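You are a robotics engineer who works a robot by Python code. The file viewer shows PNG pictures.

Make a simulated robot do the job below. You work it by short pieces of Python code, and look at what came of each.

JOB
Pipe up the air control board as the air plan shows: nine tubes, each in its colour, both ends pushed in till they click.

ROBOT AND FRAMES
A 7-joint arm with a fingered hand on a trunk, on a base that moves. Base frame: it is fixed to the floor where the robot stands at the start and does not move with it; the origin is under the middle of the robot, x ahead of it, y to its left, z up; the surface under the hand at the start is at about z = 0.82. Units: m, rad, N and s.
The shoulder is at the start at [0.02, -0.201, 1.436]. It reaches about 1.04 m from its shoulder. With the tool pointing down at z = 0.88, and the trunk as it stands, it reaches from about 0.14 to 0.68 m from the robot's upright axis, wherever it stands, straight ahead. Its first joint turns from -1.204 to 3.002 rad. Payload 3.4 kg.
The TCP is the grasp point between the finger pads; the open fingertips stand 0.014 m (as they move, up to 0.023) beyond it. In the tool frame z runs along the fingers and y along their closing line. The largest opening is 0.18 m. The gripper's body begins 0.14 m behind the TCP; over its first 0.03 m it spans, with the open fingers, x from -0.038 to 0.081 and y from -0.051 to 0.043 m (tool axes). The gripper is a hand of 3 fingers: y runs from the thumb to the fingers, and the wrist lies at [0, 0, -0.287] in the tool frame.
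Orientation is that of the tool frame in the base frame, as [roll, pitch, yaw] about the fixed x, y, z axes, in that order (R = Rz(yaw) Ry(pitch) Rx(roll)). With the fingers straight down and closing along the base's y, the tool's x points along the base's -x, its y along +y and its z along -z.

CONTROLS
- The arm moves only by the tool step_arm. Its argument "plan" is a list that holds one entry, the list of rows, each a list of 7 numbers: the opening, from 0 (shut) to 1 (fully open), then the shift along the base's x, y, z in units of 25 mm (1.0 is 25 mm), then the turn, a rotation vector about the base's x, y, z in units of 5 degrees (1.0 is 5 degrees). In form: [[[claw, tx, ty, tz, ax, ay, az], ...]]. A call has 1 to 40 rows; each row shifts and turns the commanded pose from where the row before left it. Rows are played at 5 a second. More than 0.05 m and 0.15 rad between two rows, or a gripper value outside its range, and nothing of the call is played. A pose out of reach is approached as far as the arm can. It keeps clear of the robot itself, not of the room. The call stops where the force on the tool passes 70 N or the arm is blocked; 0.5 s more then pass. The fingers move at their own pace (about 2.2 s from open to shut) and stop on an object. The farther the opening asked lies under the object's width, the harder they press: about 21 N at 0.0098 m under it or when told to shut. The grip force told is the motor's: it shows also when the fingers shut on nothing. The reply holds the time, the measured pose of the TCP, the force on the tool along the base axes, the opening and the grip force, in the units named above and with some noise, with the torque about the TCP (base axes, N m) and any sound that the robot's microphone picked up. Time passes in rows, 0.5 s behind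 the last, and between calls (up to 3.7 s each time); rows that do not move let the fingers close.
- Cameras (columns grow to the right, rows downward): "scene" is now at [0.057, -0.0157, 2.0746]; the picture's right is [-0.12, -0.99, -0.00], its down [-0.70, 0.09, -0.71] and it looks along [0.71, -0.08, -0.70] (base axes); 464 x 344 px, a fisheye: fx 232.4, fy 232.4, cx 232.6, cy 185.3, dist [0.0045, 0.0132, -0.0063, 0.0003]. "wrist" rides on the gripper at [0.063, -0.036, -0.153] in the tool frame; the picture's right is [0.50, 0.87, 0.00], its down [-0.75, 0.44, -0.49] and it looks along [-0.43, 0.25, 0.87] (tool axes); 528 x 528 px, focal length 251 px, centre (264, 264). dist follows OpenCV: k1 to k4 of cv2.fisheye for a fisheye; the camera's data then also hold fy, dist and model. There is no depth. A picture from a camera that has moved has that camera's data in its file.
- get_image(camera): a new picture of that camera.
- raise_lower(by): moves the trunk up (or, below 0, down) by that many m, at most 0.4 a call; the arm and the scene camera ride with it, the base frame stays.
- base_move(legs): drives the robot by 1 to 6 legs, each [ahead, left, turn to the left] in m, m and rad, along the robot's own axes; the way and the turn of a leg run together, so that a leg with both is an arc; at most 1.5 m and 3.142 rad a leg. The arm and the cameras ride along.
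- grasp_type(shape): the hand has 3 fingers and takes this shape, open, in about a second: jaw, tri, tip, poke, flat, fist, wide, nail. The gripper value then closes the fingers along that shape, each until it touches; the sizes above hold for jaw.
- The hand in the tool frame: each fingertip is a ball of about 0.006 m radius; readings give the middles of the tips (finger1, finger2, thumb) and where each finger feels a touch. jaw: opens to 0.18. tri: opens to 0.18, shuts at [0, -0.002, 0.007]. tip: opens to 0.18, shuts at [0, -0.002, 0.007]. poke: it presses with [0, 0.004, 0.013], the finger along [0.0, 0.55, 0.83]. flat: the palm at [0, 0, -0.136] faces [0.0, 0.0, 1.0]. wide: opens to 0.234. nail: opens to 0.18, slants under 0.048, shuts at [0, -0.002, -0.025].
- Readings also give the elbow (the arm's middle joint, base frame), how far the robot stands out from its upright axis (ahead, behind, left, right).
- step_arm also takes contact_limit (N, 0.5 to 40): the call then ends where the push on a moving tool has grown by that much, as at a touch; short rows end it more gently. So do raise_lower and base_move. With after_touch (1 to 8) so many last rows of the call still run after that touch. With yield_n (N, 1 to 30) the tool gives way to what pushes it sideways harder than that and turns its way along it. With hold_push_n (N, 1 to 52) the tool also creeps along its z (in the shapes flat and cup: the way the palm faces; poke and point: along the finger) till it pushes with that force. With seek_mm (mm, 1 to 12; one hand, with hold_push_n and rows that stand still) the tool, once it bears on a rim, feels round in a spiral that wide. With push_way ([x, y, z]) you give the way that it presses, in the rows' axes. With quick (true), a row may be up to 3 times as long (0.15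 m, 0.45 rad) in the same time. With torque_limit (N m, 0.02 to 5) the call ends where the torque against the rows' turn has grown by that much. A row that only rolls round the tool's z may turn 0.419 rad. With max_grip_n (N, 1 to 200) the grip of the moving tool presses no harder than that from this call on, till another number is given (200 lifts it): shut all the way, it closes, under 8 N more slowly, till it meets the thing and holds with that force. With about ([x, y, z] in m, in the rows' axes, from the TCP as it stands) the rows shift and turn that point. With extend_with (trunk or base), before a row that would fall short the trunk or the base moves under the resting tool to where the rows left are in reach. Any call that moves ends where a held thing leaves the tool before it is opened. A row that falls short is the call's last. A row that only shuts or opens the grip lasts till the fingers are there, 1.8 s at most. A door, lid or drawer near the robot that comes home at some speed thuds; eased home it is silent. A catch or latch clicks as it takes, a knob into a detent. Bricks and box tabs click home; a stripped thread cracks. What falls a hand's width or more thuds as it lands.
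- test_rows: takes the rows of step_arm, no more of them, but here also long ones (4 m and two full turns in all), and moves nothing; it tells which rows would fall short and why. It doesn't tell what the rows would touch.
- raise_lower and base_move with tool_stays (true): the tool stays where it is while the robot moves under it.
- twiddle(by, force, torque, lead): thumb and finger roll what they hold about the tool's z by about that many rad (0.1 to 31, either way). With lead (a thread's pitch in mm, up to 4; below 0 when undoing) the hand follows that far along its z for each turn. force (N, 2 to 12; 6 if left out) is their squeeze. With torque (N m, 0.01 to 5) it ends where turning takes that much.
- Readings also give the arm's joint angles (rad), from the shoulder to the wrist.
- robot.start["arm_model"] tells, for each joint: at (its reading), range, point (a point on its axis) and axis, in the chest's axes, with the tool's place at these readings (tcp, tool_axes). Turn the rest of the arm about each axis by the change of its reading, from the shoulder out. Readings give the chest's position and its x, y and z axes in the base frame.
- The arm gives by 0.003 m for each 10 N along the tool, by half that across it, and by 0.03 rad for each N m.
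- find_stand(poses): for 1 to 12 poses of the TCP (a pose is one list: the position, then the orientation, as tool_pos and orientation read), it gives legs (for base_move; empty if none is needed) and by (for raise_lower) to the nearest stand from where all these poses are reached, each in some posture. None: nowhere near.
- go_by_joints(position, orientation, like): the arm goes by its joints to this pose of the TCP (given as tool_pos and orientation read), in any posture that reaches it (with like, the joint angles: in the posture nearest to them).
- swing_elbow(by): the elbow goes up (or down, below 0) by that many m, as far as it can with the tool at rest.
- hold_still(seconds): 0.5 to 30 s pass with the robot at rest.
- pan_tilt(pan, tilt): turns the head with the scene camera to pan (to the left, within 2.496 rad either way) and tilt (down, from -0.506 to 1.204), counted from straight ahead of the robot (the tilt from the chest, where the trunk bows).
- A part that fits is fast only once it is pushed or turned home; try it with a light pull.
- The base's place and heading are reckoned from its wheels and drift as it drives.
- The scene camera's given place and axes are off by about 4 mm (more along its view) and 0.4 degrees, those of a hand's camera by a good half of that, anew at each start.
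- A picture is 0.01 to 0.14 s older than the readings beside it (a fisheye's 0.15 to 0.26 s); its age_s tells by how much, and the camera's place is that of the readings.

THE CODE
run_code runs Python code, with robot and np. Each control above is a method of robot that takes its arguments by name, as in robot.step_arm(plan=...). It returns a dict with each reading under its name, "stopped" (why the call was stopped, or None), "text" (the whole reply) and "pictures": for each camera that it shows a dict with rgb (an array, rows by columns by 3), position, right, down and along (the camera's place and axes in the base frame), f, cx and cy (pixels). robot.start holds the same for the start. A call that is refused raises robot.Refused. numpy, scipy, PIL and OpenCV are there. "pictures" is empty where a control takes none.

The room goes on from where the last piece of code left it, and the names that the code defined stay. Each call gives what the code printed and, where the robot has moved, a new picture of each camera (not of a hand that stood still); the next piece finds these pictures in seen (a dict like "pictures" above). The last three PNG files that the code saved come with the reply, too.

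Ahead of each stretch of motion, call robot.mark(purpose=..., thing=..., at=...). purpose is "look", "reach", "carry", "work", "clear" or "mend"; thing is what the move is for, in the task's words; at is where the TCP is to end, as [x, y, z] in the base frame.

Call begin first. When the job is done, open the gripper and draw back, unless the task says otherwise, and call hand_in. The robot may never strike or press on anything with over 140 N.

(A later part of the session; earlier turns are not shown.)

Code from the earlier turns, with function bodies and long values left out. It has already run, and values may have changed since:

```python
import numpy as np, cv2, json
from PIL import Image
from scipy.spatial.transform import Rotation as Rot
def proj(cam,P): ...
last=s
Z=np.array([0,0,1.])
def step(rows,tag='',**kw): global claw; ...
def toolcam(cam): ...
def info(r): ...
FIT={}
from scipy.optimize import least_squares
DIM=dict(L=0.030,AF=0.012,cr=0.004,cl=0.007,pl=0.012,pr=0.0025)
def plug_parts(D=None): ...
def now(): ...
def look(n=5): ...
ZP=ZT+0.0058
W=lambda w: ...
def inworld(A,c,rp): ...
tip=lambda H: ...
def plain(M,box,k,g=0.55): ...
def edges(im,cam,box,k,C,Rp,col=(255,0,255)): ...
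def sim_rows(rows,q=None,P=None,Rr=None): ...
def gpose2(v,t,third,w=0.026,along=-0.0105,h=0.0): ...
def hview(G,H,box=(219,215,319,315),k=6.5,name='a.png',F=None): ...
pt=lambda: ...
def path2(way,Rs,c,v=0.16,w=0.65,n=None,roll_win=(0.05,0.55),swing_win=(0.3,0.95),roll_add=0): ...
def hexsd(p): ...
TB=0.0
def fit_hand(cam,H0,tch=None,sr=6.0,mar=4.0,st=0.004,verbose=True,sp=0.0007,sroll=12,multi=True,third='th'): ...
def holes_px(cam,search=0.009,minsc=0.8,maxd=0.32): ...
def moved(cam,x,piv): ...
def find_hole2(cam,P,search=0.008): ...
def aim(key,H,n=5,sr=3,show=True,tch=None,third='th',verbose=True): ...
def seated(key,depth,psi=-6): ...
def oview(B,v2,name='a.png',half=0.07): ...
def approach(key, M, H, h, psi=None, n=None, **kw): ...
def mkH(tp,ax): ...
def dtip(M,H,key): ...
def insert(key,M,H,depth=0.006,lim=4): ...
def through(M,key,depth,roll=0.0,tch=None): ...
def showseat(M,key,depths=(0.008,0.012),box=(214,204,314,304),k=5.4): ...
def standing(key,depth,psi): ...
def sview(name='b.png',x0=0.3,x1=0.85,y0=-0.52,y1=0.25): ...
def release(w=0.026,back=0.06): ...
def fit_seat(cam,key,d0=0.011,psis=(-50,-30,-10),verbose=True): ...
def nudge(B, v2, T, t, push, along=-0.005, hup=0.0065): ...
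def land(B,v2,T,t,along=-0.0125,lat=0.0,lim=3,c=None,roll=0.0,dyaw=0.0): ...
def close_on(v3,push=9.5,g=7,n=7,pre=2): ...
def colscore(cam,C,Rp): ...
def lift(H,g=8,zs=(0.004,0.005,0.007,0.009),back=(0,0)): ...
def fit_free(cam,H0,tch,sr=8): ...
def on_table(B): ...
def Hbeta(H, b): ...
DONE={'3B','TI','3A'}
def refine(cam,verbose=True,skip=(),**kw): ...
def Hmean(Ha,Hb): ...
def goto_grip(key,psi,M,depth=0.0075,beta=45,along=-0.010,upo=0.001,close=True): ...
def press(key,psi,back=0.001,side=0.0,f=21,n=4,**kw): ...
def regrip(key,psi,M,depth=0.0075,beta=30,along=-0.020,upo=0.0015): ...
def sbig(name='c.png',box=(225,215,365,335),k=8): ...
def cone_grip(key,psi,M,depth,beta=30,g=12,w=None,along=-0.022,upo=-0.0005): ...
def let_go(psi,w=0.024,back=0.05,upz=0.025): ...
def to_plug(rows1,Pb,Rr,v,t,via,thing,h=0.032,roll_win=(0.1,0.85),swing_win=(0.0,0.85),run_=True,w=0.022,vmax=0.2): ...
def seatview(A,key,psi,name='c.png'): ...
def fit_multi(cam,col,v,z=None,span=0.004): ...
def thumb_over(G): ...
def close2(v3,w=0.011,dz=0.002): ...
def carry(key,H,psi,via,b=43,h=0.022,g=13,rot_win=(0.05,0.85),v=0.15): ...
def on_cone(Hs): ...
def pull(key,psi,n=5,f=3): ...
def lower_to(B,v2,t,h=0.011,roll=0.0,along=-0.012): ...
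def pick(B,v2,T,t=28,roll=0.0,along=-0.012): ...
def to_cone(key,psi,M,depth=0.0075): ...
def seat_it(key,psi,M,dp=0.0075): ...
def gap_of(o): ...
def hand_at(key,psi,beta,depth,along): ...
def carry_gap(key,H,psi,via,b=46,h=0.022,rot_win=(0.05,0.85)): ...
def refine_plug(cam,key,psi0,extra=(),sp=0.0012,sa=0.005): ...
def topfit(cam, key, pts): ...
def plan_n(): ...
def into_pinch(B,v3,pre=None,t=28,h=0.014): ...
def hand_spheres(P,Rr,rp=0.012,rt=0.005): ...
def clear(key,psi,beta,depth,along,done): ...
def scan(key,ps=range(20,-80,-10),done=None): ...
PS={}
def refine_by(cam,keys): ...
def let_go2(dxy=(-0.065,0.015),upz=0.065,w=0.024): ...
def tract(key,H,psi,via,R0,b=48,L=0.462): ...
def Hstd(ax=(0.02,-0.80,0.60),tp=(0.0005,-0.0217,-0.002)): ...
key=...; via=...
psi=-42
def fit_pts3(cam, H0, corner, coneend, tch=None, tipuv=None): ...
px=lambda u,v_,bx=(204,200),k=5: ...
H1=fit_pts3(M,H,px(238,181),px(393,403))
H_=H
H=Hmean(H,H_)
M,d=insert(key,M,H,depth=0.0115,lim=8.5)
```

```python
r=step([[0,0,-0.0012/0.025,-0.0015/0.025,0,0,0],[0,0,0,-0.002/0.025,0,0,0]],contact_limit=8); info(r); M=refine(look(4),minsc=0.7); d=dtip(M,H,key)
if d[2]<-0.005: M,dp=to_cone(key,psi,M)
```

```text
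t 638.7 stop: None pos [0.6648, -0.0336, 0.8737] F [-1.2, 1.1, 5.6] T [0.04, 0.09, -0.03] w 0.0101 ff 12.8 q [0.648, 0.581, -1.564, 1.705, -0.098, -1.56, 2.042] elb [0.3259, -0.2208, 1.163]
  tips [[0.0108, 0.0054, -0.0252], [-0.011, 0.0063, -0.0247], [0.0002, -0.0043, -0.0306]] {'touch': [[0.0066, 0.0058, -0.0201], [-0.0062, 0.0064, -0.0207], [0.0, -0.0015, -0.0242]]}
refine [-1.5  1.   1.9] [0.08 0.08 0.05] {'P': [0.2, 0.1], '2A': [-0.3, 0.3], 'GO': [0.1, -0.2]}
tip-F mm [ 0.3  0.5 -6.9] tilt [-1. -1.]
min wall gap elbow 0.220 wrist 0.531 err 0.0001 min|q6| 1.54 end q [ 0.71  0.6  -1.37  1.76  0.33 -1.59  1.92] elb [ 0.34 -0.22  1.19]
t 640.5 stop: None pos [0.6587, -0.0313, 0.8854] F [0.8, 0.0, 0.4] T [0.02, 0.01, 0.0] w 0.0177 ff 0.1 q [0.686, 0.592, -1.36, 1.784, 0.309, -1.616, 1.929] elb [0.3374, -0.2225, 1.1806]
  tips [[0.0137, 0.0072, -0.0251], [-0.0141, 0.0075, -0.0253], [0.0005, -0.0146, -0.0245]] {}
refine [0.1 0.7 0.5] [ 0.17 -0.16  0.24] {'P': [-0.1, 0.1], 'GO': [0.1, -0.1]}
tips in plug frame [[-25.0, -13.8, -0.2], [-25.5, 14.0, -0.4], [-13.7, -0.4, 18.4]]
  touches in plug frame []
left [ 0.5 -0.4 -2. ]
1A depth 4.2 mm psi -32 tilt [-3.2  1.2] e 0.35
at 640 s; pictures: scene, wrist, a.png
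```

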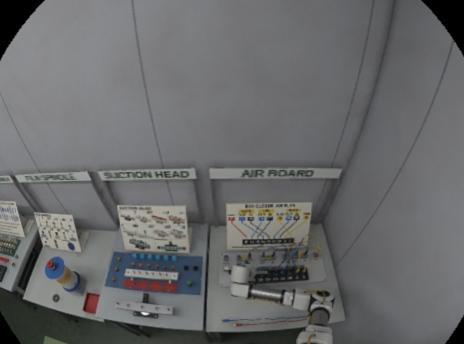

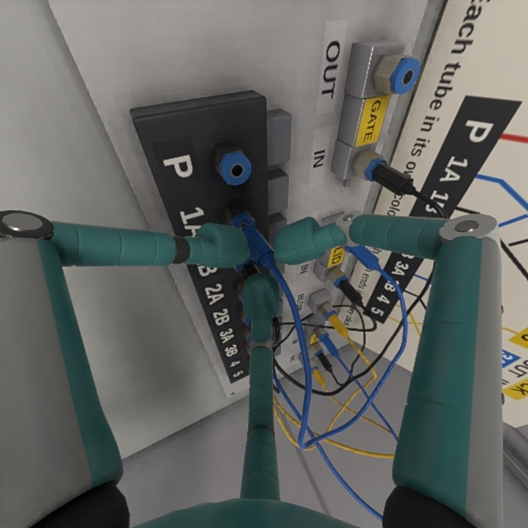

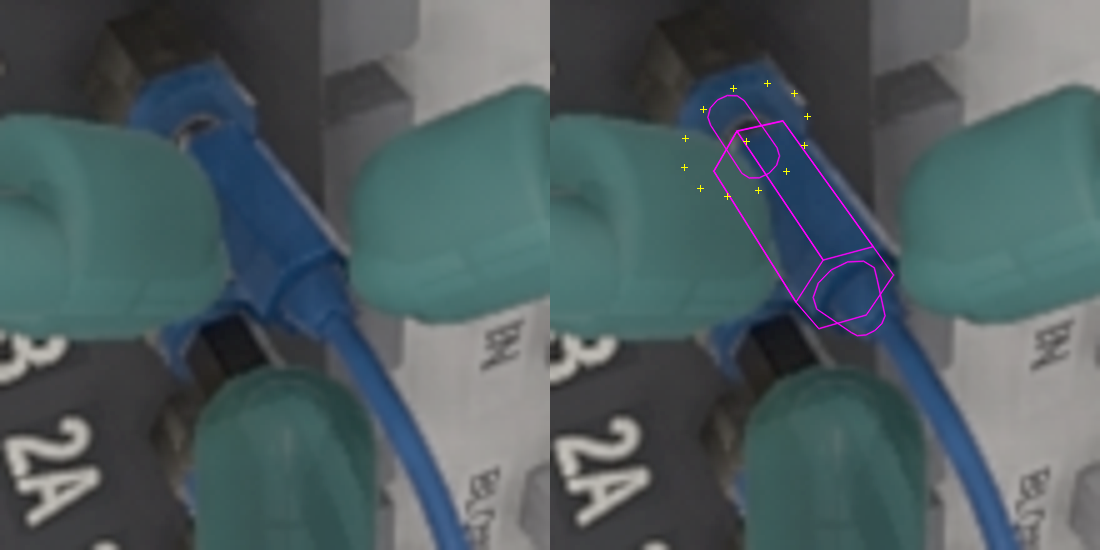

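```python
hd=np.array([np.cos(np.radians(psi)),np.sin(np.radians(psi)),0])
M=moved(M,np.r_[-hd*0.001-np.cross(Z,hd)*0.0006,0,0,0],M['tool'][0]); M,heard=seat_it(key,psi,M,dp=0.0066); print(heard)
```

```text
t 642.6 stop: None pos [0.6594, -0.0321, 0.885] F [-1.6, 1.4, 1.1] T [0.03, -0.02, 0.03] w 0.0027 ff 11.7 q [0.696, 0.599, -1.379, 1.782, 0.309, -1.6, 1.941] elb [0.3355, -0.2257, 1.1841]
  tips [[0.0088, 0.0046, -0.0233], [-0.0074, 0.0053, -0.0243], [0.0003, -0.004, -0.0265]] {'mean force': [-1.46, 0.75, 1.11], 'touch': [[0.0038, 0.0035, -0.019], [-0.0033, 0.0049, -0.0188], [0.0031, -0.0042, -0.0187]]}
refine [-0.3  1.2  0.2] [ 0.24 -0.09  0.25] {'P': [-0.2, 0.0], 'GO': [0.1, -0.0]}
tips in plug frame [[-20.2, -9.1, -0.9], [-21.4, 7.1, -1.0], [-18.6, -0.6, 8.1]]
  touches in plug frame [[-15.9, -4.1, -2.1], [-16.4, 3.0, -3.4], [-11.8, -3.4, 4.4]]
finger sep 16.2 along -20.8 ok True
pair lateral -1.0 up -1.0
t 644.0 stop: None pos [0.6593, -0.0304, 0.8764] F [-0.9, 0.4, 17.2] T [0.04, 0.07, 0.03] w 0.0051 ff 11.5 q [0.682, 0.59, -1.381, 1.759, 0.291, -1.583, 1.948] elb [0.3382, -0.2204, 1.1777]
  tips [[0.0084, 0.0064, -0.0263], [-0.009, 0.0049, -0.0264], [0.0, -0.0024, -0.0281]] {'mean force': [-0.6, 0.41, 12.57], 'touch': [[0.0039, 0.0066, -0.0193], [-0.0039, 0.0059, -0.0199], [0.0033, -0.0005, -0.0214]], 'heard': 'snap'}
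side force along heading -0.7, across -0.1
refine [0.7 0.7 0.8] [ 0.15 -0.24  0.41] {'P': [0.0, 0.1], 'GO': [0.1, -0.1]}
tips in plug frame [[-20.3, -8.7, 1.5], [-19.5, 8.7, 2.8], [-17.3, -0.3, 10.0]]
  touches in plug frame [[-14.4, -4.3, -2.2], [-14.5, 3.5, -1.3], [-12.6, -3.7, 5.0]]
snap
at 644 s; pictures: scene, wrist, a.png
```

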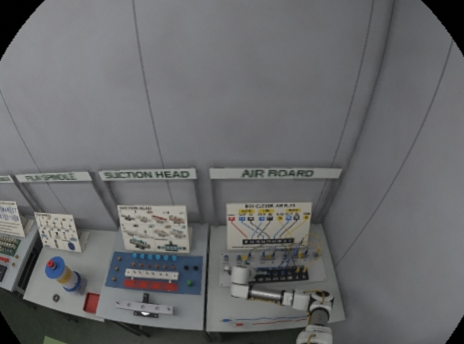

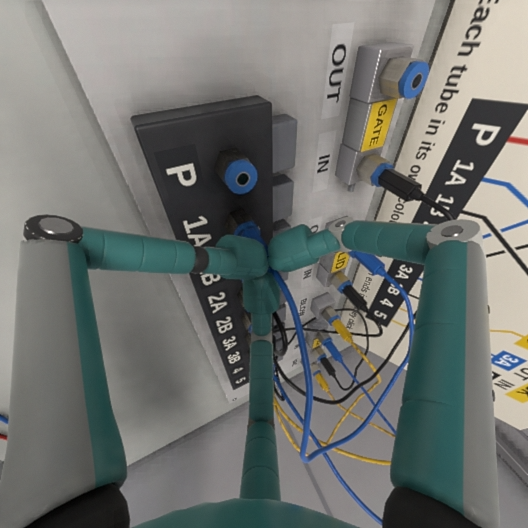

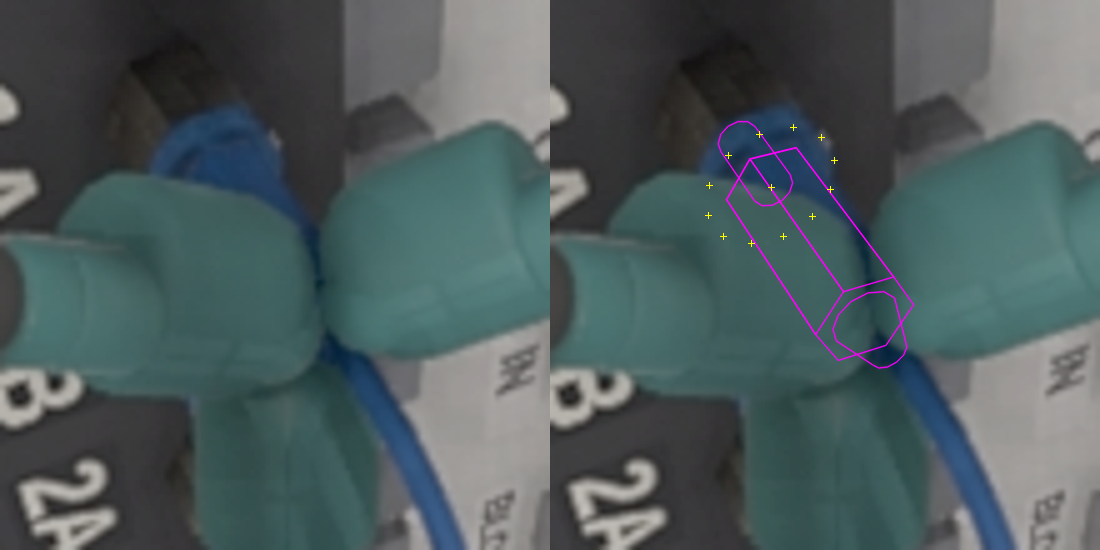

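```python
M,Hs=pull(key,psi,n=4)
rows1,Pb,Rr=let_go(psi,back=0.06,upz=0.035); r=step(rows1); info(r)
A=refine(look(6),minsc=0.7); showv=lambda A,key,name:(lambda u,v_:Image.fromarray(np.hstack([plain(A,(u-40,v_-40,u+40,v_+40),6.7,0.5),edges(plain(A,(u-40,v_-40,u+40,v_+40),6.7,0.5),A,(u-40,v_-40,u+40,v_+40),6.7,*seated(key,0.012,PS.get(key,-40)))])).save(name))(*[int(x) for x in proj(A,FIT[key]+Z*0.012)])
showv(A,key,'c.png'); S=sview()
Image.fromarray(cv2.resize(A['rgb'],None,fx=2,fy=2,interpolation=cv2.INTER_CUBIC)).save('a.png')
```

```text
t 645.4 stop: None pos [0.6565, -0.0335, 0.8846] F [0.1, 0.0, 0.8] T [-0.03, -0.01, -0.02] w 0.0 ff 8.4 q [0.684, 0.599, -1.367, 1.794, 0.302, -1.611, 1.939] elb [0.3362, -0.2211, 1.1792]
  tips [[0.006, 0.0009, -0.0247], [-0.0069, 0.0022, -0.0245], [-0.0002, -0.002, -0.0268]] {'mean force': [1.03, -0.13, 4.28]}
refine [0.7 0.9 1.1] [ 0.22 -0.42  0.47] {'P': [-0.0, 0.1], 'GO': [0.1, -0.1]}
tips in plug frame [[-24.9, -4.5, 5.3], [-25.3, 8.4, 4.0], [-25.2, 1.8, 8.9]]
  touches in plug frame []
t 647.6 stop: None pos [0.6137, 0.0073, 0.9209] F [-0.5, -0.4, -0.1] T [0.01, -0.01, 0.03] w 0.0237 ff 0.1 q [0.656, 0.569, -1.361, 1.958, 0.278, -1.791, 1.993] elb [0.3308, -0.2111, 1.168]
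  tips [[0.0159, 0.0094, -0.025], [-0.0155, 0.0088, -0.0243], [0.0, -0.0182, -0.0236]] {}
refine [-0.7  1.9  0.7] [0.31 0.04 0.2 ] {'P': [0.0, 0.0], '2A': [-0.2, 0.2], 'GO': [0.1, -0.2]}
at 648 s; pictures: scene, wrist, c.png, b.png, a.png
```

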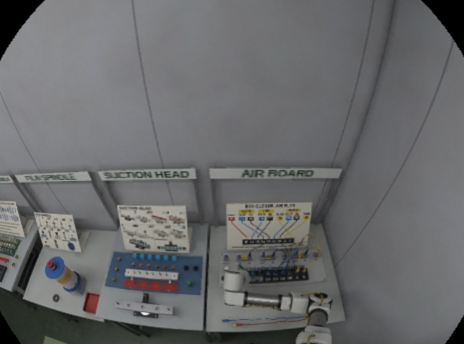

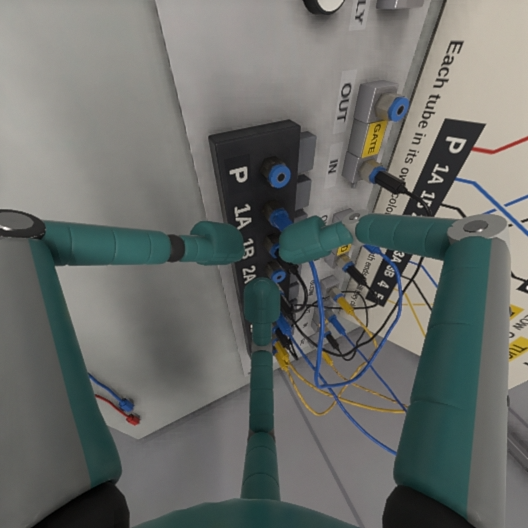

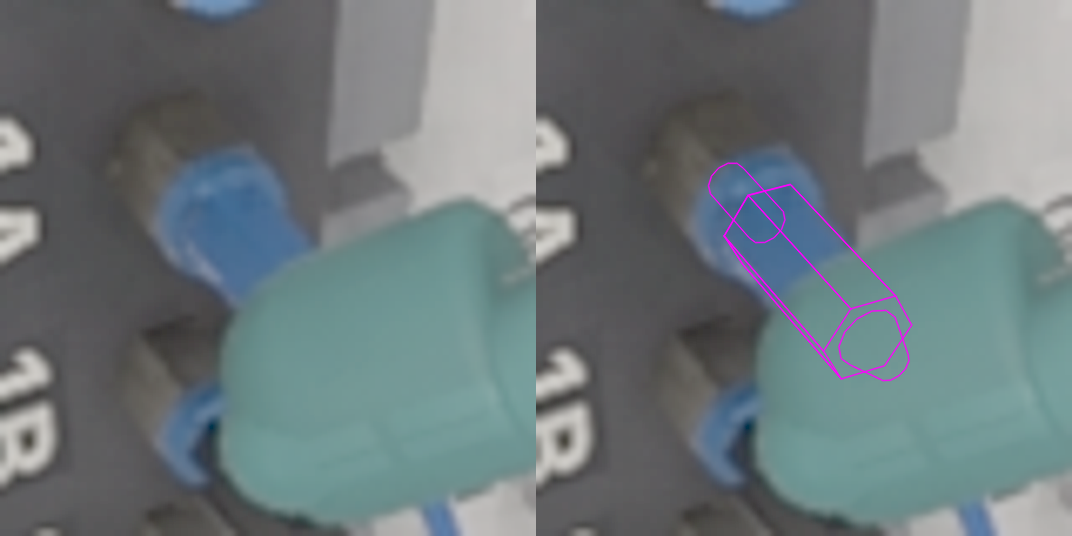

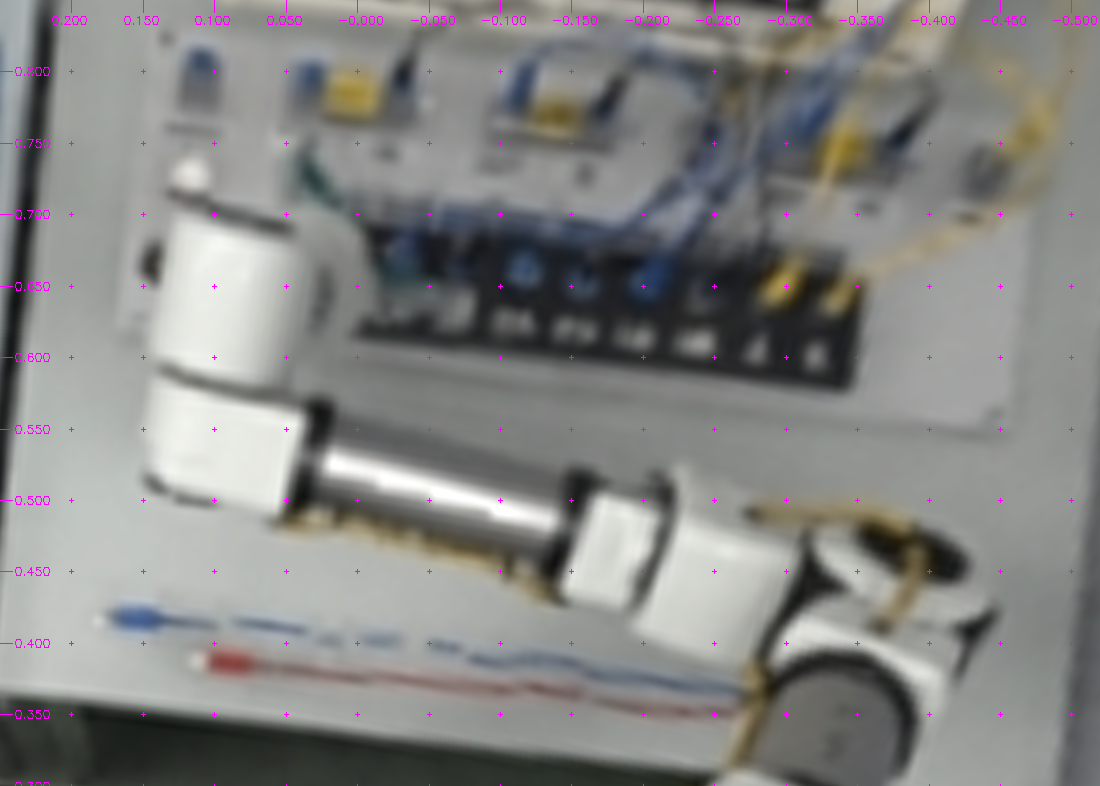

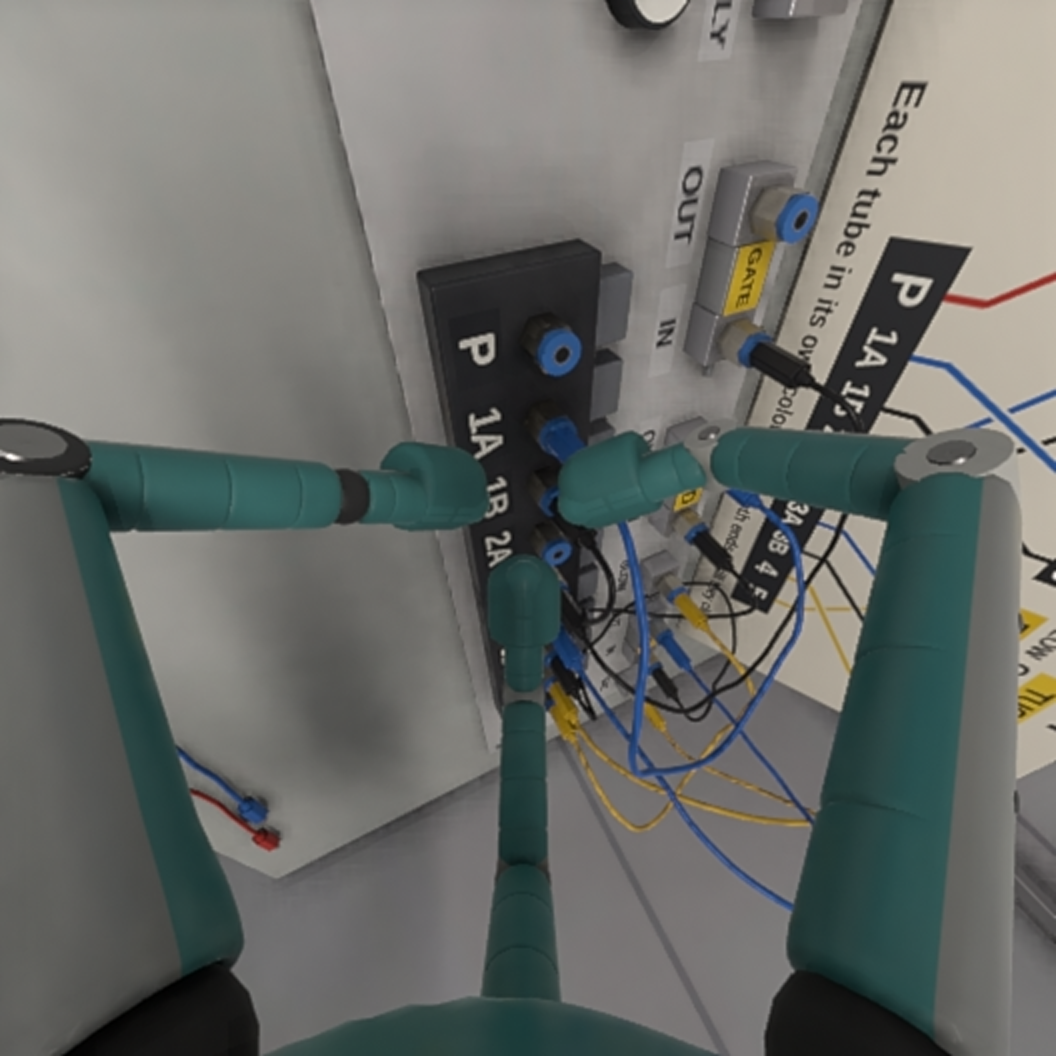

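```python
COL='blue'
Pb,Rr=now(); v=np.array([0.4145,0.153,np.radians(84),ZP])
Pg,Rg=gpose2(v,28,'th',0.022,along=-0.0125,h=0.032); via=[np.array([0.53,0.07,0.94])]
rows2=path2([Pb]+via+[Pg+[0,0,0.06],Pg],[Rr,Rg],W(0.022),v=0.2,w=0.7,roll_win=(0.1,0.85),swing_win=(0.1,0.85)); g=gap_of(sim_rows(rows2)); print(g)
if g>0.04: A,B,v2,T=to_plug([],Pb,Rr,v,28,via,'left plug of the last blue tube',swing_win=(0.1,0.85))
```

```text
min wall gap elbow 0.182 wrist 0.473 err 0.0002 min|q6| 1.23 end q [ 0.01  0.61 -0.87  2.15  0.62 -1.23  2.65] elb [ 0.14 -0.23  1.1 ]
0.1819974721263367
0 16
min wall gap elbow 0.182 wrist 0.473 err 0.0002 min|q6| 1.23 end q [ 0.01  0.61 -0.87  2.15  0.62 -1.23  2.65] elb [ 0.14 -0.23  1.1 ]
every row is in reach
t 651.3 stop: None pos [0.4135, 0.1611, 0.8398] F [-0.3, 0.7, 0.1] T [0.0, 0.02, 0.0] w 0.0215 ff 0.2 q [0.026, 0.614, -0.897, 2.157, 0.611, -1.225, 2.667] elb [0.1466, -0.2349, 1.1058]
  tips [[0.0159, 0.0089, -0.0255], [-0.015, 0.0084, -0.0255], [-0.0003, -0.0165, -0.0236]] {}
plug [0.4158 0.1539] 86.8 e 0.56 tips(al,lat,up) mm [[-11.9, -13.1, 32.7], [-10.0, 17.7, 33.0], [12.1, 2.0, 43.0]]
at 651 s; pictures: scene, wrist, b.png, a.png
```

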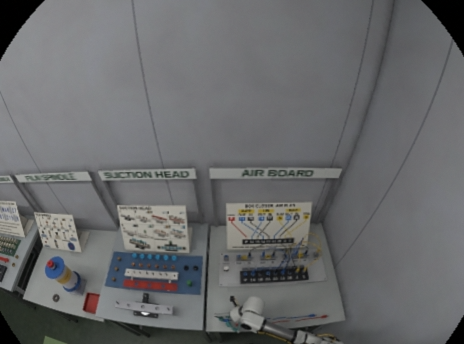

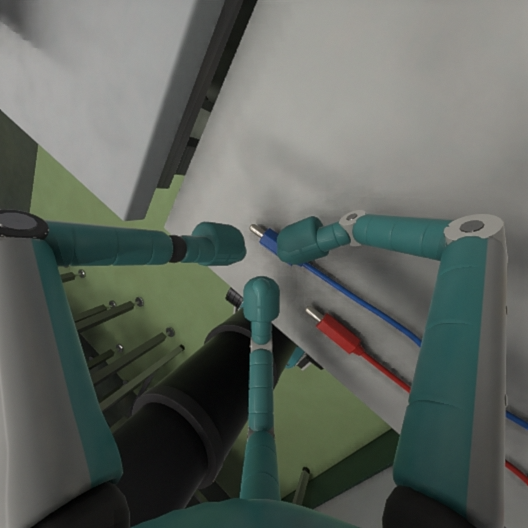

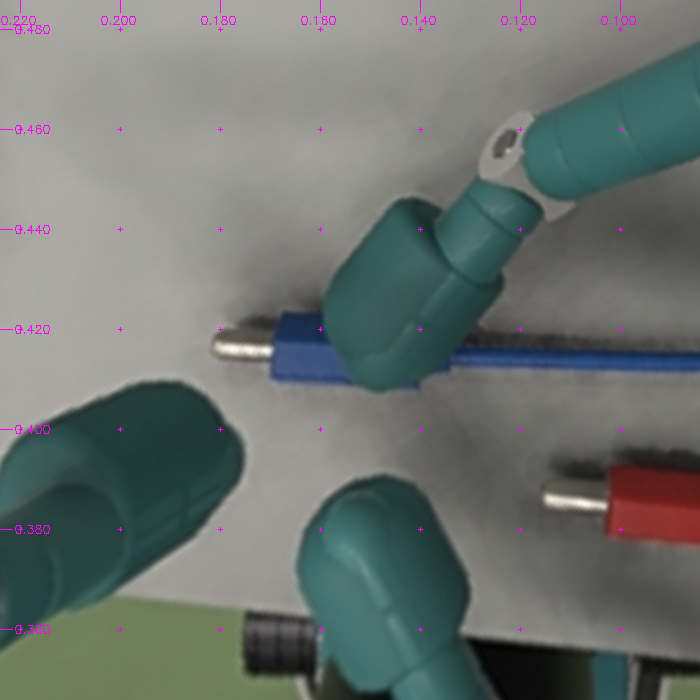

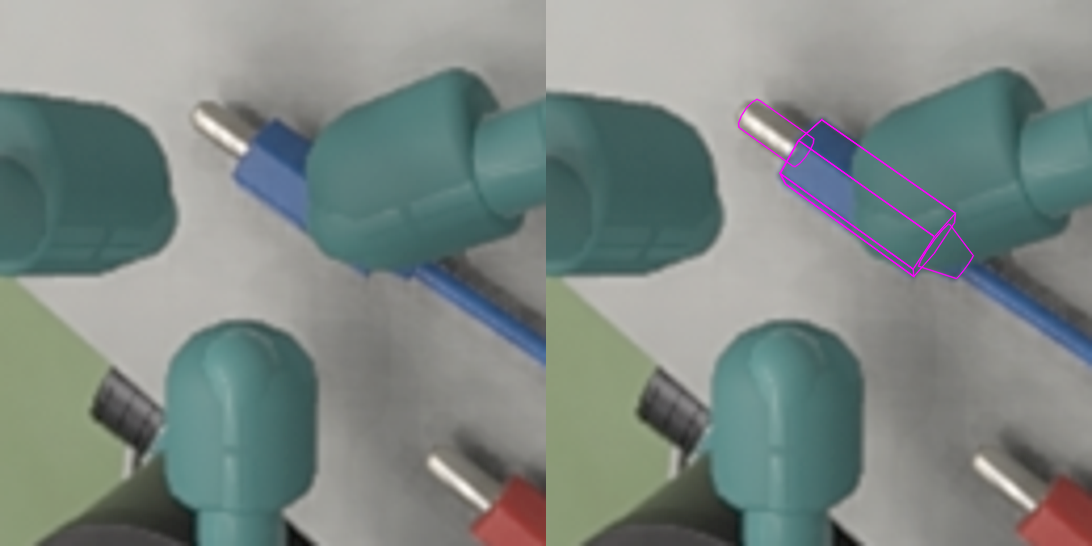

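```python
G,H,v4,T4=pick(B,v2,T,28)
if H is not None and thumb_over(G).min()>5.8:
    key='GO'; robot.mark(purpose='carry',thing='blue plug to GATE OUT',at=(FIT[key]+[0,0,0.02]).tolist())
    G,H=lift(H,g=9,zs=(0.004,0.007,0.010,0.013,0.014),back=(0.010,-0.008))
    H=fit_hand(G,Hstd(),sr=3,multi=False); hview(G,H,box=(204,200,334,330),k=4.2,name='b.png')
    scan('GO',range(-10,-70,-10)); via=[np.array([0.47,0.13,0.98]),np.array([0.68,0.10,0.98])]; print(carry_gap(key,H,-40,via)); tract(key,H,-40,via,(0.362,-0.308))
```

```text
t 654.0 stop: stopped in row 11: the force on the tool changed by as much as was asked; the commanded pose now lies on the row's line, as far along as the tool got pos [0.4144, 0.1605, 0.8098] F [-0.1, 0.2, 2.0] T [-0.06, -0.03, 0.01] w 0.0214 ff 0.1 q [0.038, 0.595, -0.915, 2.07, 0.632, -1.185, 2.59] elb [0.1505, -0.2285, 1.1019]
  tips [[0.0144, 0.0083, -0.0248], [-0.0141, 0.009, -0.0253], [-0.0003, -0.0165, -0.0236]] {'touch': [[0.0214, 0.0168, -0.02], [-0.02, 0.016, -0.0204], None], 'stopped in row 11': "the force on the tool changed by as much as was asked; the commanded pose now lies on the row's line, as far along as the tool got"}
plug [0.4146 0.1543] 86.3 e 0.71 tips(al,lat,up) mm [[-10.7, -14.4, 4.1], [-11.7, 14.1, 4.4], [11.8, 0.3, 14.6]]
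dz -2.1
plug [0.4156 0.1538] 86.3 e 0.70 tips(al,lat,up) mm [[-10.3, -13.4, 2.0], [-11.3, 15.1, 2.2], [12.2, 1.4, 12.5]]
t 655.1 stop: None pos [0.4145, 0.1604, 0.8095] F [-0.2, 0.2, 3.6] T [0.03, 0.01, 0.0] w 0.0146 ff 8.5 q [0.037, 0.597, -0.913, 2.068, 0.634, -1.18, 2.587] elb [0.1519, -0.2274, 1.1008]
  tips [[0.0117, 0.0062, -0.025], [-0.0107, 0.0052, -0.0258], [0.0004, -0.0102, -0.0279]] {'mean force': [0.39, 0.15, 4.22], 'touch': [[0.0077, 0.0072, -0.0212], [-0.0052, 0.0067, -0.0213], [0.0014, -0.0088, -0.0204]]}
  tips [[-9.5, -10.9, 3.7], [-9.1, 11.5, 5.0], [3.6, 0.4, 14.0]] touch [[-8.6, -6.9, -0.1], [-8.3, 6.0, 0.3], [5.9, -0.6, 6.7]]
thumb touch above fingers mm [6.8 6.4]
thumb touch above fingers mm [6.8 6.4]
t 656.8 stop: None pos [0.4255, 0.1539, 0.8566] F [-0.1, -0.1, -0.1] T [-0.02, 0.02, -0.01] w 0.0123 ff 5.9 q [0.072, 0.627, -0.873, 2.176, 0.686, -1.281, 2.628] elb [0.1613, -0.2406, 1.1099]
  tips [[0.0107, 0.0033, -0.0257], [-0.0107, 0.0052, -0.0258], [-0.0001, -0.0089, -0.0288]] {'touch': [[0.006, 0.0067, -0.0219], [-0.0061, 0.0063, -0.0209], [0.0016, -0.0065, -0.0214]]}
shift [-0.2  0.8  0.8] rot [4.1 9.5 0.6] e 0.63 axis [-0.01  -0.795  0.607] beta 52.7 tip [ -0.3 -21.3  -2.3] touch [[-8.3, -6.0, -1.0], [-7.2, 6.0, -2.4], [2.6, -1.2, 6.3]]
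shift [-0.5 -0.   0.2] rot [3.9 0.5 1.7] e 0.63 axis [-0.01  -0.795  0.607] beta 52.6 tip [ -0.3 -21.3  -2.3] touch [[-8.3, -6.0, -1.0], [-7.2, 6.0, -2.4], [2.6, -1.2, 6.3]]
-10  15.6 GI/f2    tube   5.4 GI/f2    |  15.7 GI/f2    tube   3.2 GI/f2   
-20  17.2 GI/f2    tube  10.1 GI/f2    |  14.8 GI/f2    tube   4.5 GI/f2   
-30  21.2 GI/f2    tube  15.7 GI/f2    |  16.8 GI/f2    tube  10.0 GI/f2   
-40  26.9 GI/f2    tube  22.6 GI/f2    |  21.2 GI/f2    tube  16.0 GI/f2   
-50  31.2 GI/f2    tube  30.0 GI/f2    |  27.2 GI/f2    tube  23.3 GI/f2   
-60  28.0 SUP/th   tube  37.6 GI/f2    |  32.6 GI/f2    tube  30.9 GI/f2   
min wall gap elbow 0.184 wrist 0.473 err 0.0002 min|q6| 1.30 end q [ 0.9   0.33 -1.61  1.35  0.19 -1.45  1.98] elb [ 0.41 -0.13  1.2 ]
0.1843347507794006
[[0.445, 0.147, 0.888], [0.484, 0.135, 0.923], [0.54, 0.12, 0.949], [0.606, 0.101, 0.963], [0.671, 0.08, 0.966], [0.731, 0.057, 0.959], [0.775, 0.036, 0.937], [0.788, 0.029, 0.904]]
free plug -> [ 0.451 -0.165] edge gap 0.128 yaw -148
at 657 s; pictures: scene, wrist, a.png, b.png
```

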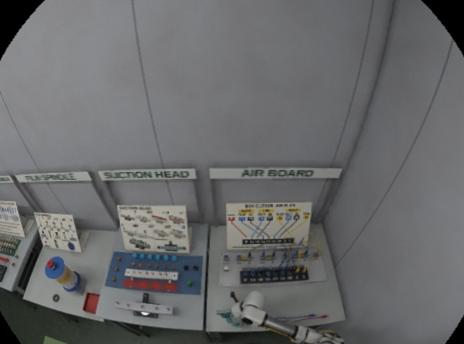

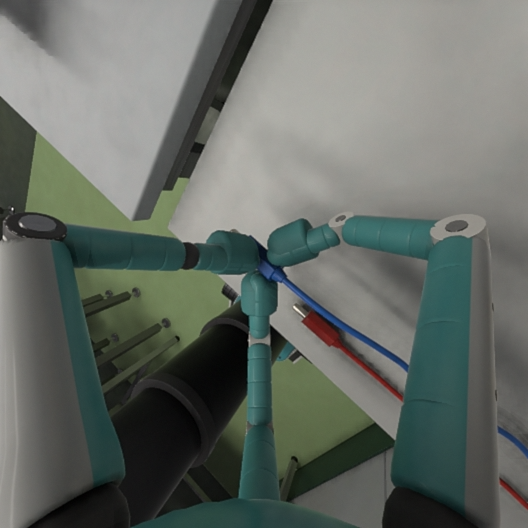

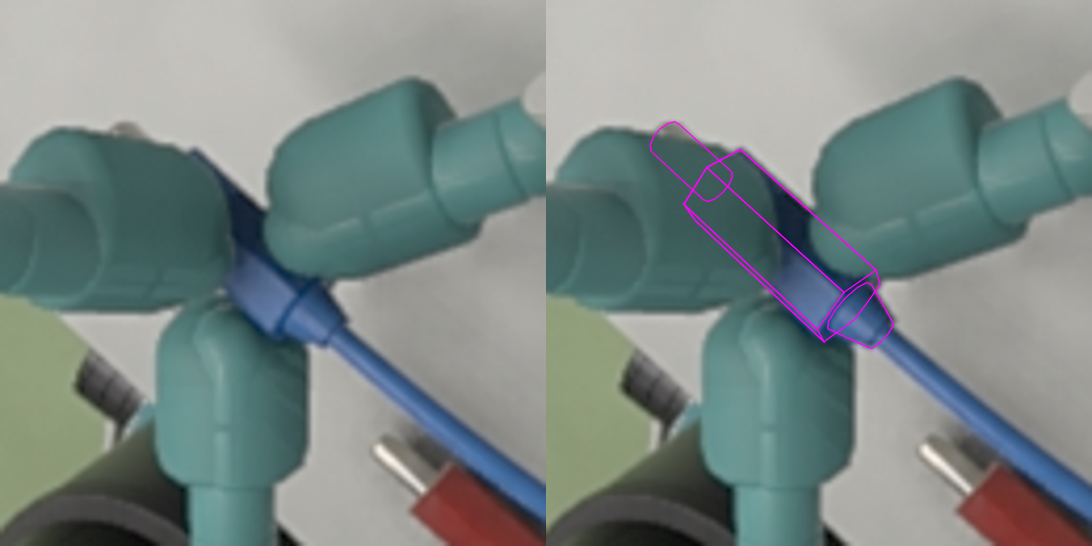

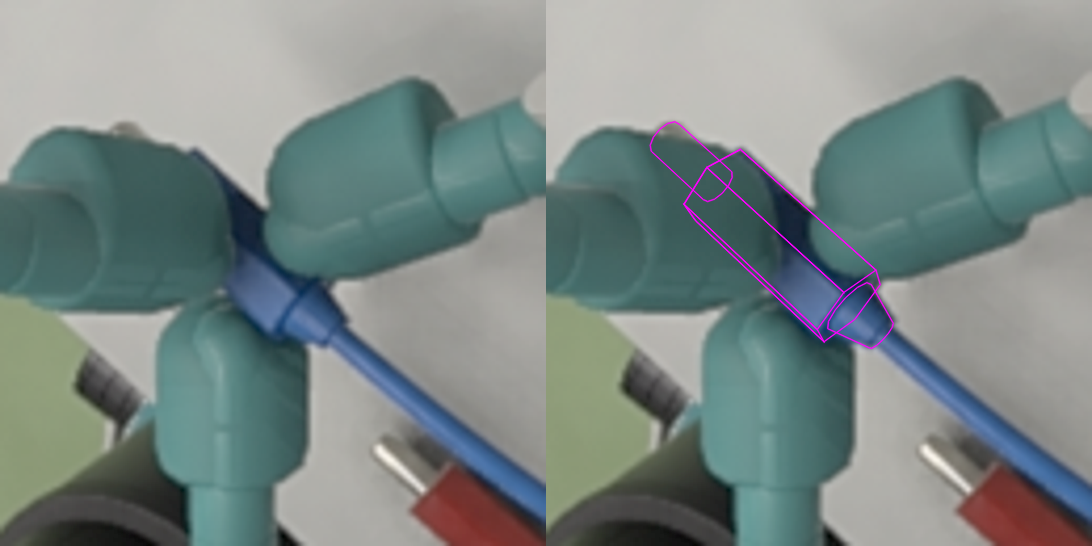

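```python
psi=-35; M,H=carry(key,H,psi,via,b=47)
```

```text
24 [0.788 0.03  0.904]
min wall gap elbow 0.184 wrist 0.473 err 0.0001 min|q6| 1.29 end q [ 0.89  0.37 -1.62  1.39  0.14 -1.4   1.94] elb [ 0.4  -0.15  1.2 ]
every row is in reach
t 662.3 stop: None pos [0.7837, 0.0276, 0.9028] F [0.3, -0.8, 0.0] T [0.03, 0.0, -0.01] w 0.0073 ff 9.3 q [0.874, 0.393, -1.606, 1.436, 0.117, -1.421, 1.937] elb [0.3994, -0.1549, 1.1956]
  tips [[0.011, 0.0054, -0.0257], [-0.011, 0.0029, -0.0251], [0.0003, -0.0043, -0.0288]] {'touch': [[0.006, 0.006, -0.0191], [-0.006, 0.0058, -0.0201], [-0.0027, -0.0026, -0.0223]]}
refine [0.8 1.2 0.8] [ 0.22 -0.25 -0.01] {'SUP': [0.2, -0.2], 'GO': [-0.0, 0.1]}
shift [ 2.1 -0.5 -1.5] rot [ 8.2  2.  -4.7] e 0.53 axis [ 0.066 -0.698  0.713] beta 44.5 tip [  2.  -18.9   3.7] touch [[-7.4, -6.4, -0.5], [-8.8, 5.4, -2.2], [-4.3, 4.1, 5.8]]
tip-F mm [ 0.6  2.4 20.2] axis tilt deg [4.8 2.9]
at 663 s; pictures: scene, wrist, a.png
```

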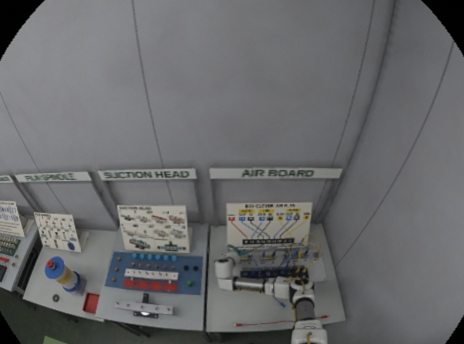

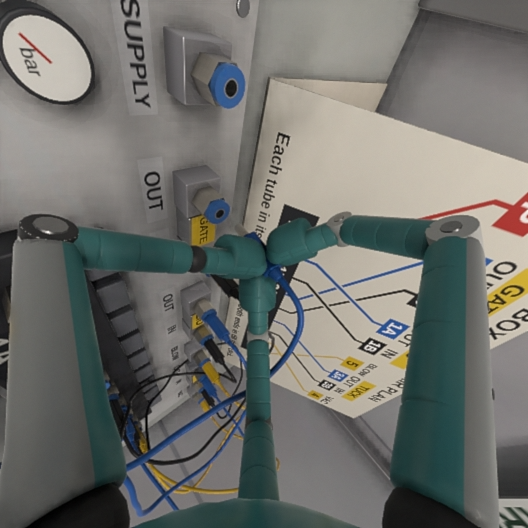

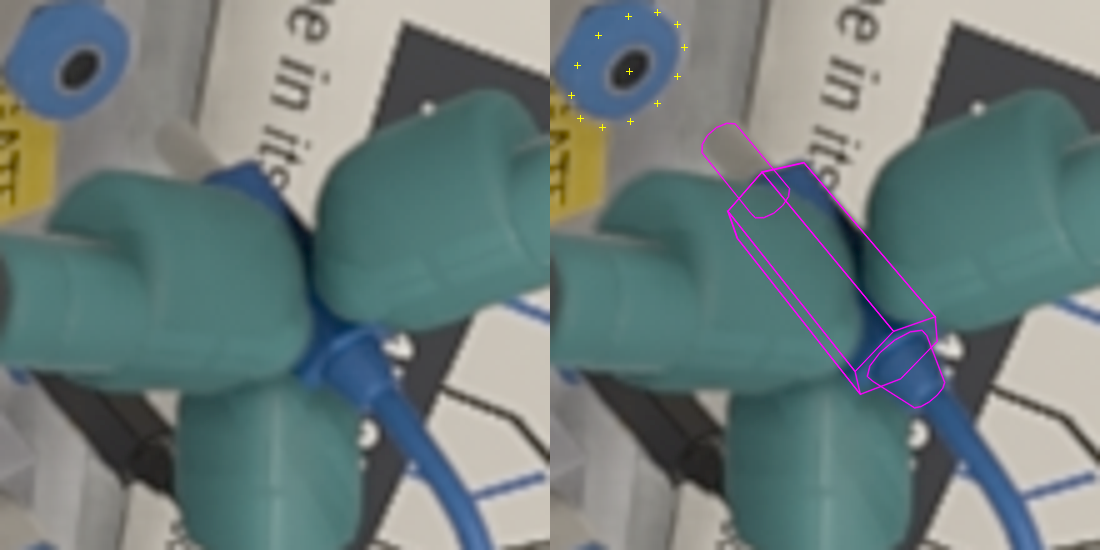

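```python
H1=fit_pts3(M,H,px(254,162),px(380,396)); dtip(M,H1,key)
H=Hmean(H1,H); r=approach(key,M,H,0.004); H_=H; M,H,F,d=aim(key,H,sr=2,n=8); d_=dtip(M,H_,key)
```

```text
axis [ 0.076 -0.707  0.703] beta 45.4 tip [  2.5 -19.    2.9] res [-0.1  0.1 -0.1  0.1  0.1  0.1  0.8]
tip-F mm [ 0.3  3.1 20.7] tilt [4.5 3.9]
t 664.3 stop: None pos [0.7857, 0.0253, 0.8879] F [0.0, 0.3, -0.3] T [0.0, 0.0, -0.02] w 0.0042 ff 12.3 q [0.895, 0.34, -1.627, 1.346, 0.202, -1.428, 1.864] elb [0.4084, -0.1334, 1.1998]
  tips [[0.0107, 0.0035, -0.023], [-0.0101, 0.0032, -0.0234], [-0.0002, -0.0025, -0.0299]] {'touch': [[0.0058, 0.0063, -0.0184], [-0.007, 0.0036, -0.018], [-0.0009, -0.0006, -0.0227]]}
refine [0.7 1.4 0. ] [ 0.21 -0.12  0.06] {'SUP': [0.1, -0.1]}
shift [ 0.3  0.4 -0.6] rot [-1.5 -2.9  2.7] e 0.60 axis [ 0.035 -0.744  0.667] beta 48.1 tip [  0.9 -19.9   2.9] touch [[-7.6, -6.3, -0.6], [-5.8, 6.6, -1.3], [-5.6, 1.7, 5.9]]
tip-F mm [ 0.4 -2.6  3.2] axis tilt deg [-4.3  0. ]
tip-F mm [ 2.  -1.9  3.4] tilt [-0.4  0.1]
at 665 s; pictures: scene, wrist, a.png
```

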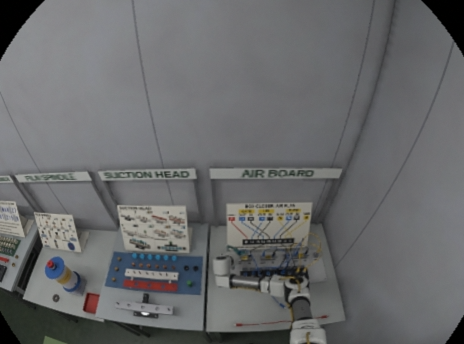

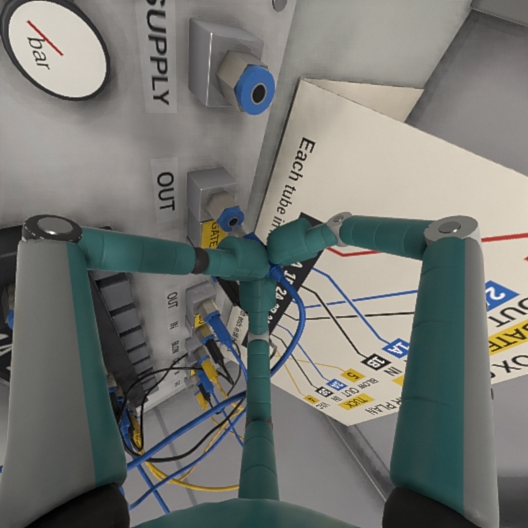

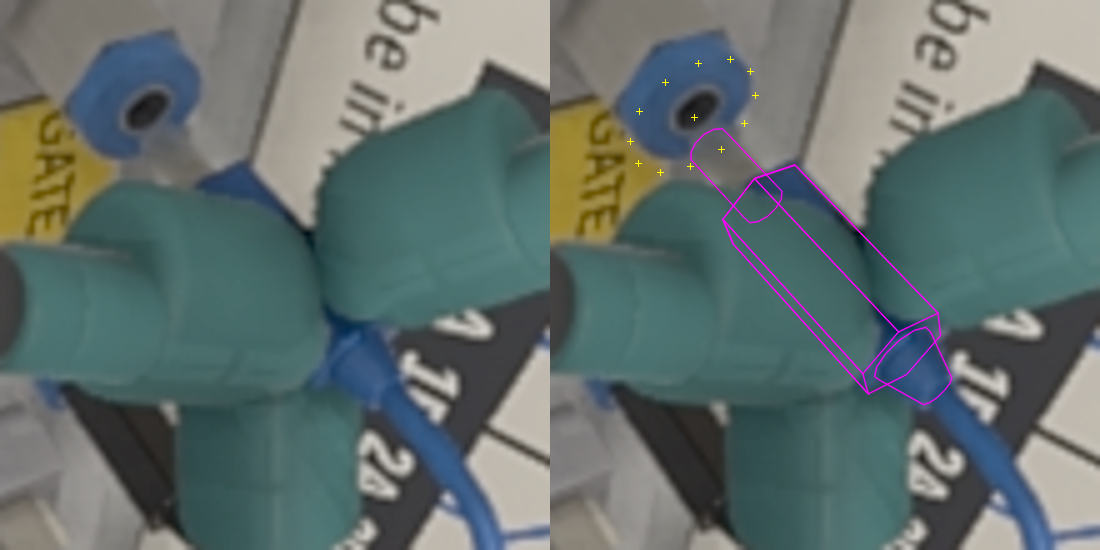

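```python
def refine_man(cam,man,sp=0.0012,sa=0.007):
    hp={k:v[0] for k,v in holes_px(cam,minsc=0.7).items() if k not in DONE}; hp.update(man); piv=cam['tool'][0]-cam['tool'][1][:,2]*0.1
    def res(x):
        c=moved(cam,x,piv); return np.concatenate([x[:3]/sp,x[3:]/sa]+[(proj(c,FIT[k])-uv)/np.hypot(0.3,0.0003/np.linalg.norm(FIT[k]-cam['position'])*251) for k,uv in hp.items()])
    o=least_squares(res,np.zeros(6),x_scale=[1e-3]*3+[1e-2]*3); c=moved(cam,o.x,piv); print('refine',np.round(o.x[:3]*1000,1),np.round(np.degrees(o.x[3:]),2),{k:np.round(proj(c,FIT[k])-v,1).tolist() for k,v in hp.items()}); return c
M=refine_man(look(10),{'GO':px(148.5,110.5)}); H1=fit_pts3(M,H,px(246,160),px(387,393))
for h_ in (H_,H,H1): dtip(M,h_,key)
bx=(222,210,292,286); k=7.5
Image.fromarray(np.hstack([plain(M,bx,k,0.5),edges(plain(M,bx,k,0.5),M,bx,k,*inworld(M,*H1))])).save('a.png')
```

```text
refine [-0.1  1.8  0.9] [ 0.25 -0.06 -0.1 ] {'SUP': [0.3, -0.4], 'GO': [-0.2, 0.4]}
axis [ 0.081 -0.771  0.632] beta 50.8 tip [  2.3 -20.6   1.8] res [-0.   0.2 -0.2 -0.  -0.1  0.7  0.5]
tip-F mm [ 1.  -1.6  4.4] tilt [-0.5  0.2]
tip-F mm [-0.6 -2.3  4.1] tilt [-4.4  0.1]
tip-F mm [-0.8 -0.4  4.2] tilt [-5.2  3.7]
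at 665 s; pictures: a.png
```

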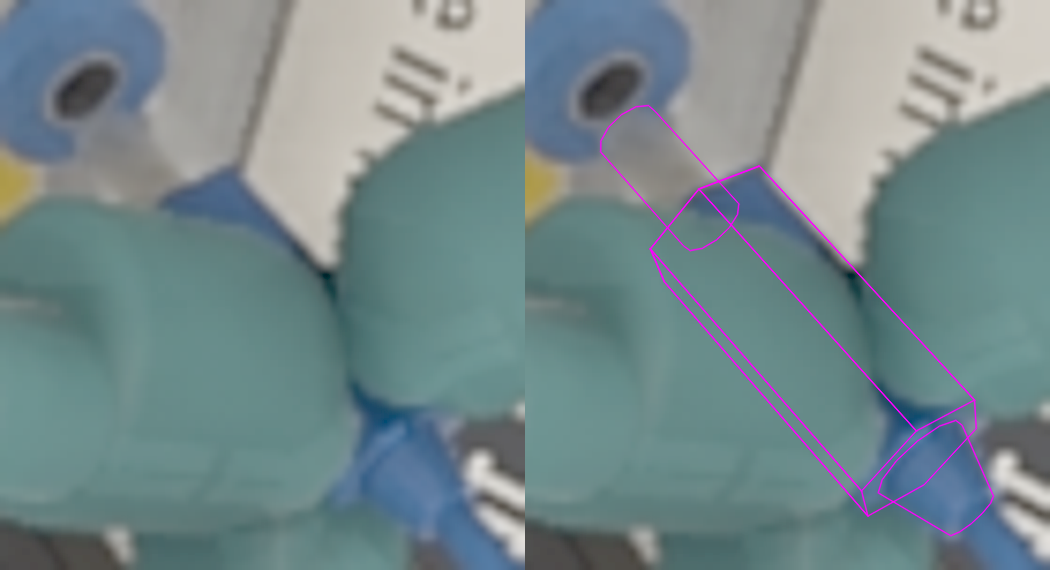

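```python
H=Hmean(H,H1); r=approach(key,M,H,0.003); M=look(8); M1=refine(M,minsc=0.7); dtip(M1,H,key); bx=(214,204,284,280)
im=edges(plain(M1,bx,k,0.5),M1,bx,k,*inworld(M1,*H)); u,v_=proj(M1,FIT[key]); cv2.drawMarker(im,(int((u-bx[0])*k),int((v_-bx[1])*k)),(255,255,0),cv2.MARKER_CROSS,9,1)
Image.fromarray(np.hstack([plain(M1,bx,k,0.5),im])).save('a.png')
```

```text
t 665.5 stop: None pos [0.7841, 0.0264, 0.8865] F [0.1, 0.2, -0.1] T [0.02, 0.01, 0.0] w 0.0041 ff 12.5 q [0.873, 0.326, -1.658, 1.326, 0.101, -1.442, 1.932] elb [0.4073, -0.1264, 1.1909]
  tips [[0.0107, 0.0035, -0.023], [-0.0101, 0.0032, -0.0234], [-0.0002, -0.0025, -0.0299]] {'touch': [[0.0063, 0.0057, -0.0181], [-0.0065, 0.0056, -0.0185], [-0.0015, 0.0009, -0.0232]]}
refine [0.7 1.3 0. ] [ 0.19 -0.12  0.08] {'SUP': [0.1, -0.1]}
tip-F mm [0.3 0.8 2.2] tilt [ 0.1 -0.2]
at 666 s; pictures: scene, wrist, a.png
```

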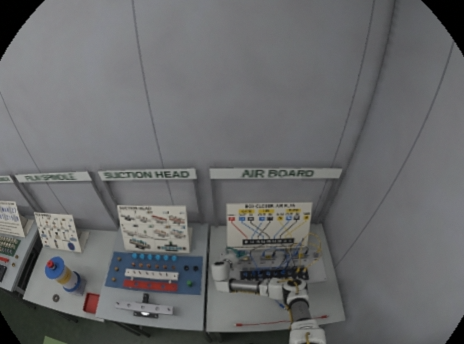

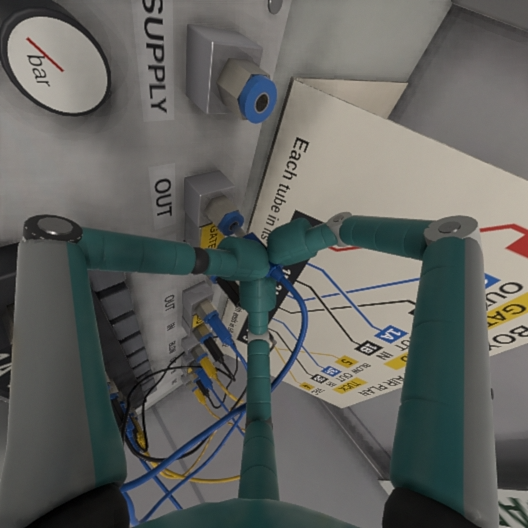

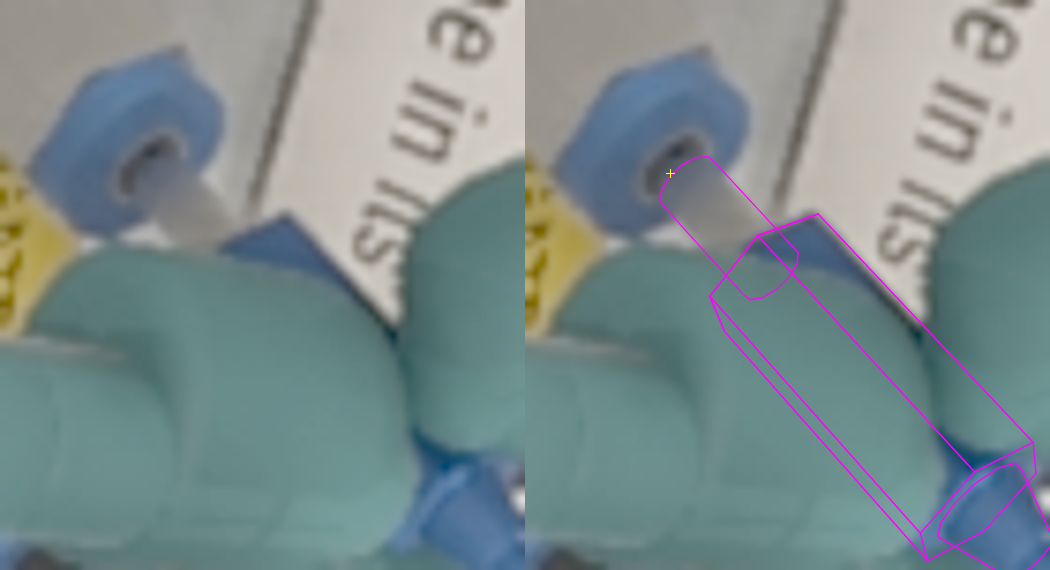

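```python
M=refine_man(M,{'GO':px(150,165,(214,204),7.5)}); M,d=insert(key,M,H,depth=0.0115,lim=8.5)
```

```text
refine [-0.   1.7  0.8] [ 0.21 -0.08 -0.05] {'SUP': [0.3, -0.4], 'GO': [-0.2, 0.3]}
tip-F mm [-0.6  1.1  2.9] tilt [ 0.  -0.2]
t 667.7 stop: None pos [0.7855, 0.0268, 0.8764] F [-0.9, -0.5, 7.2] T [0.04, 0.01, 0.01] w 0.0034 ff 12.9 q [0.86, 0.314, -1.66, 1.285, 0.089, -1.412, 1.939] elb [0.4024, -0.1238, 1.1856]
  tips [[0.0101, 0.0051, -0.0234], [-0.0104, 0.004, -0.0231], [0.0001, -0.0009, -0.031]] {'touch': [[0.0055, 0.0064, -0.0177], [-0.0055, 0.005, -0.0177], [-0.0017, 0.0001, -0.0231]]}
refine [0.7 0.7 0.3] [ 0.11 -0.12  0.03] {'SUP': [0.1, -0.1]}
tip-F mm [ 1.6 -0.9 -7.6] tilt [ 0.3 -0.3]
at 668 s; pictures: scene, wrist, a.png
```

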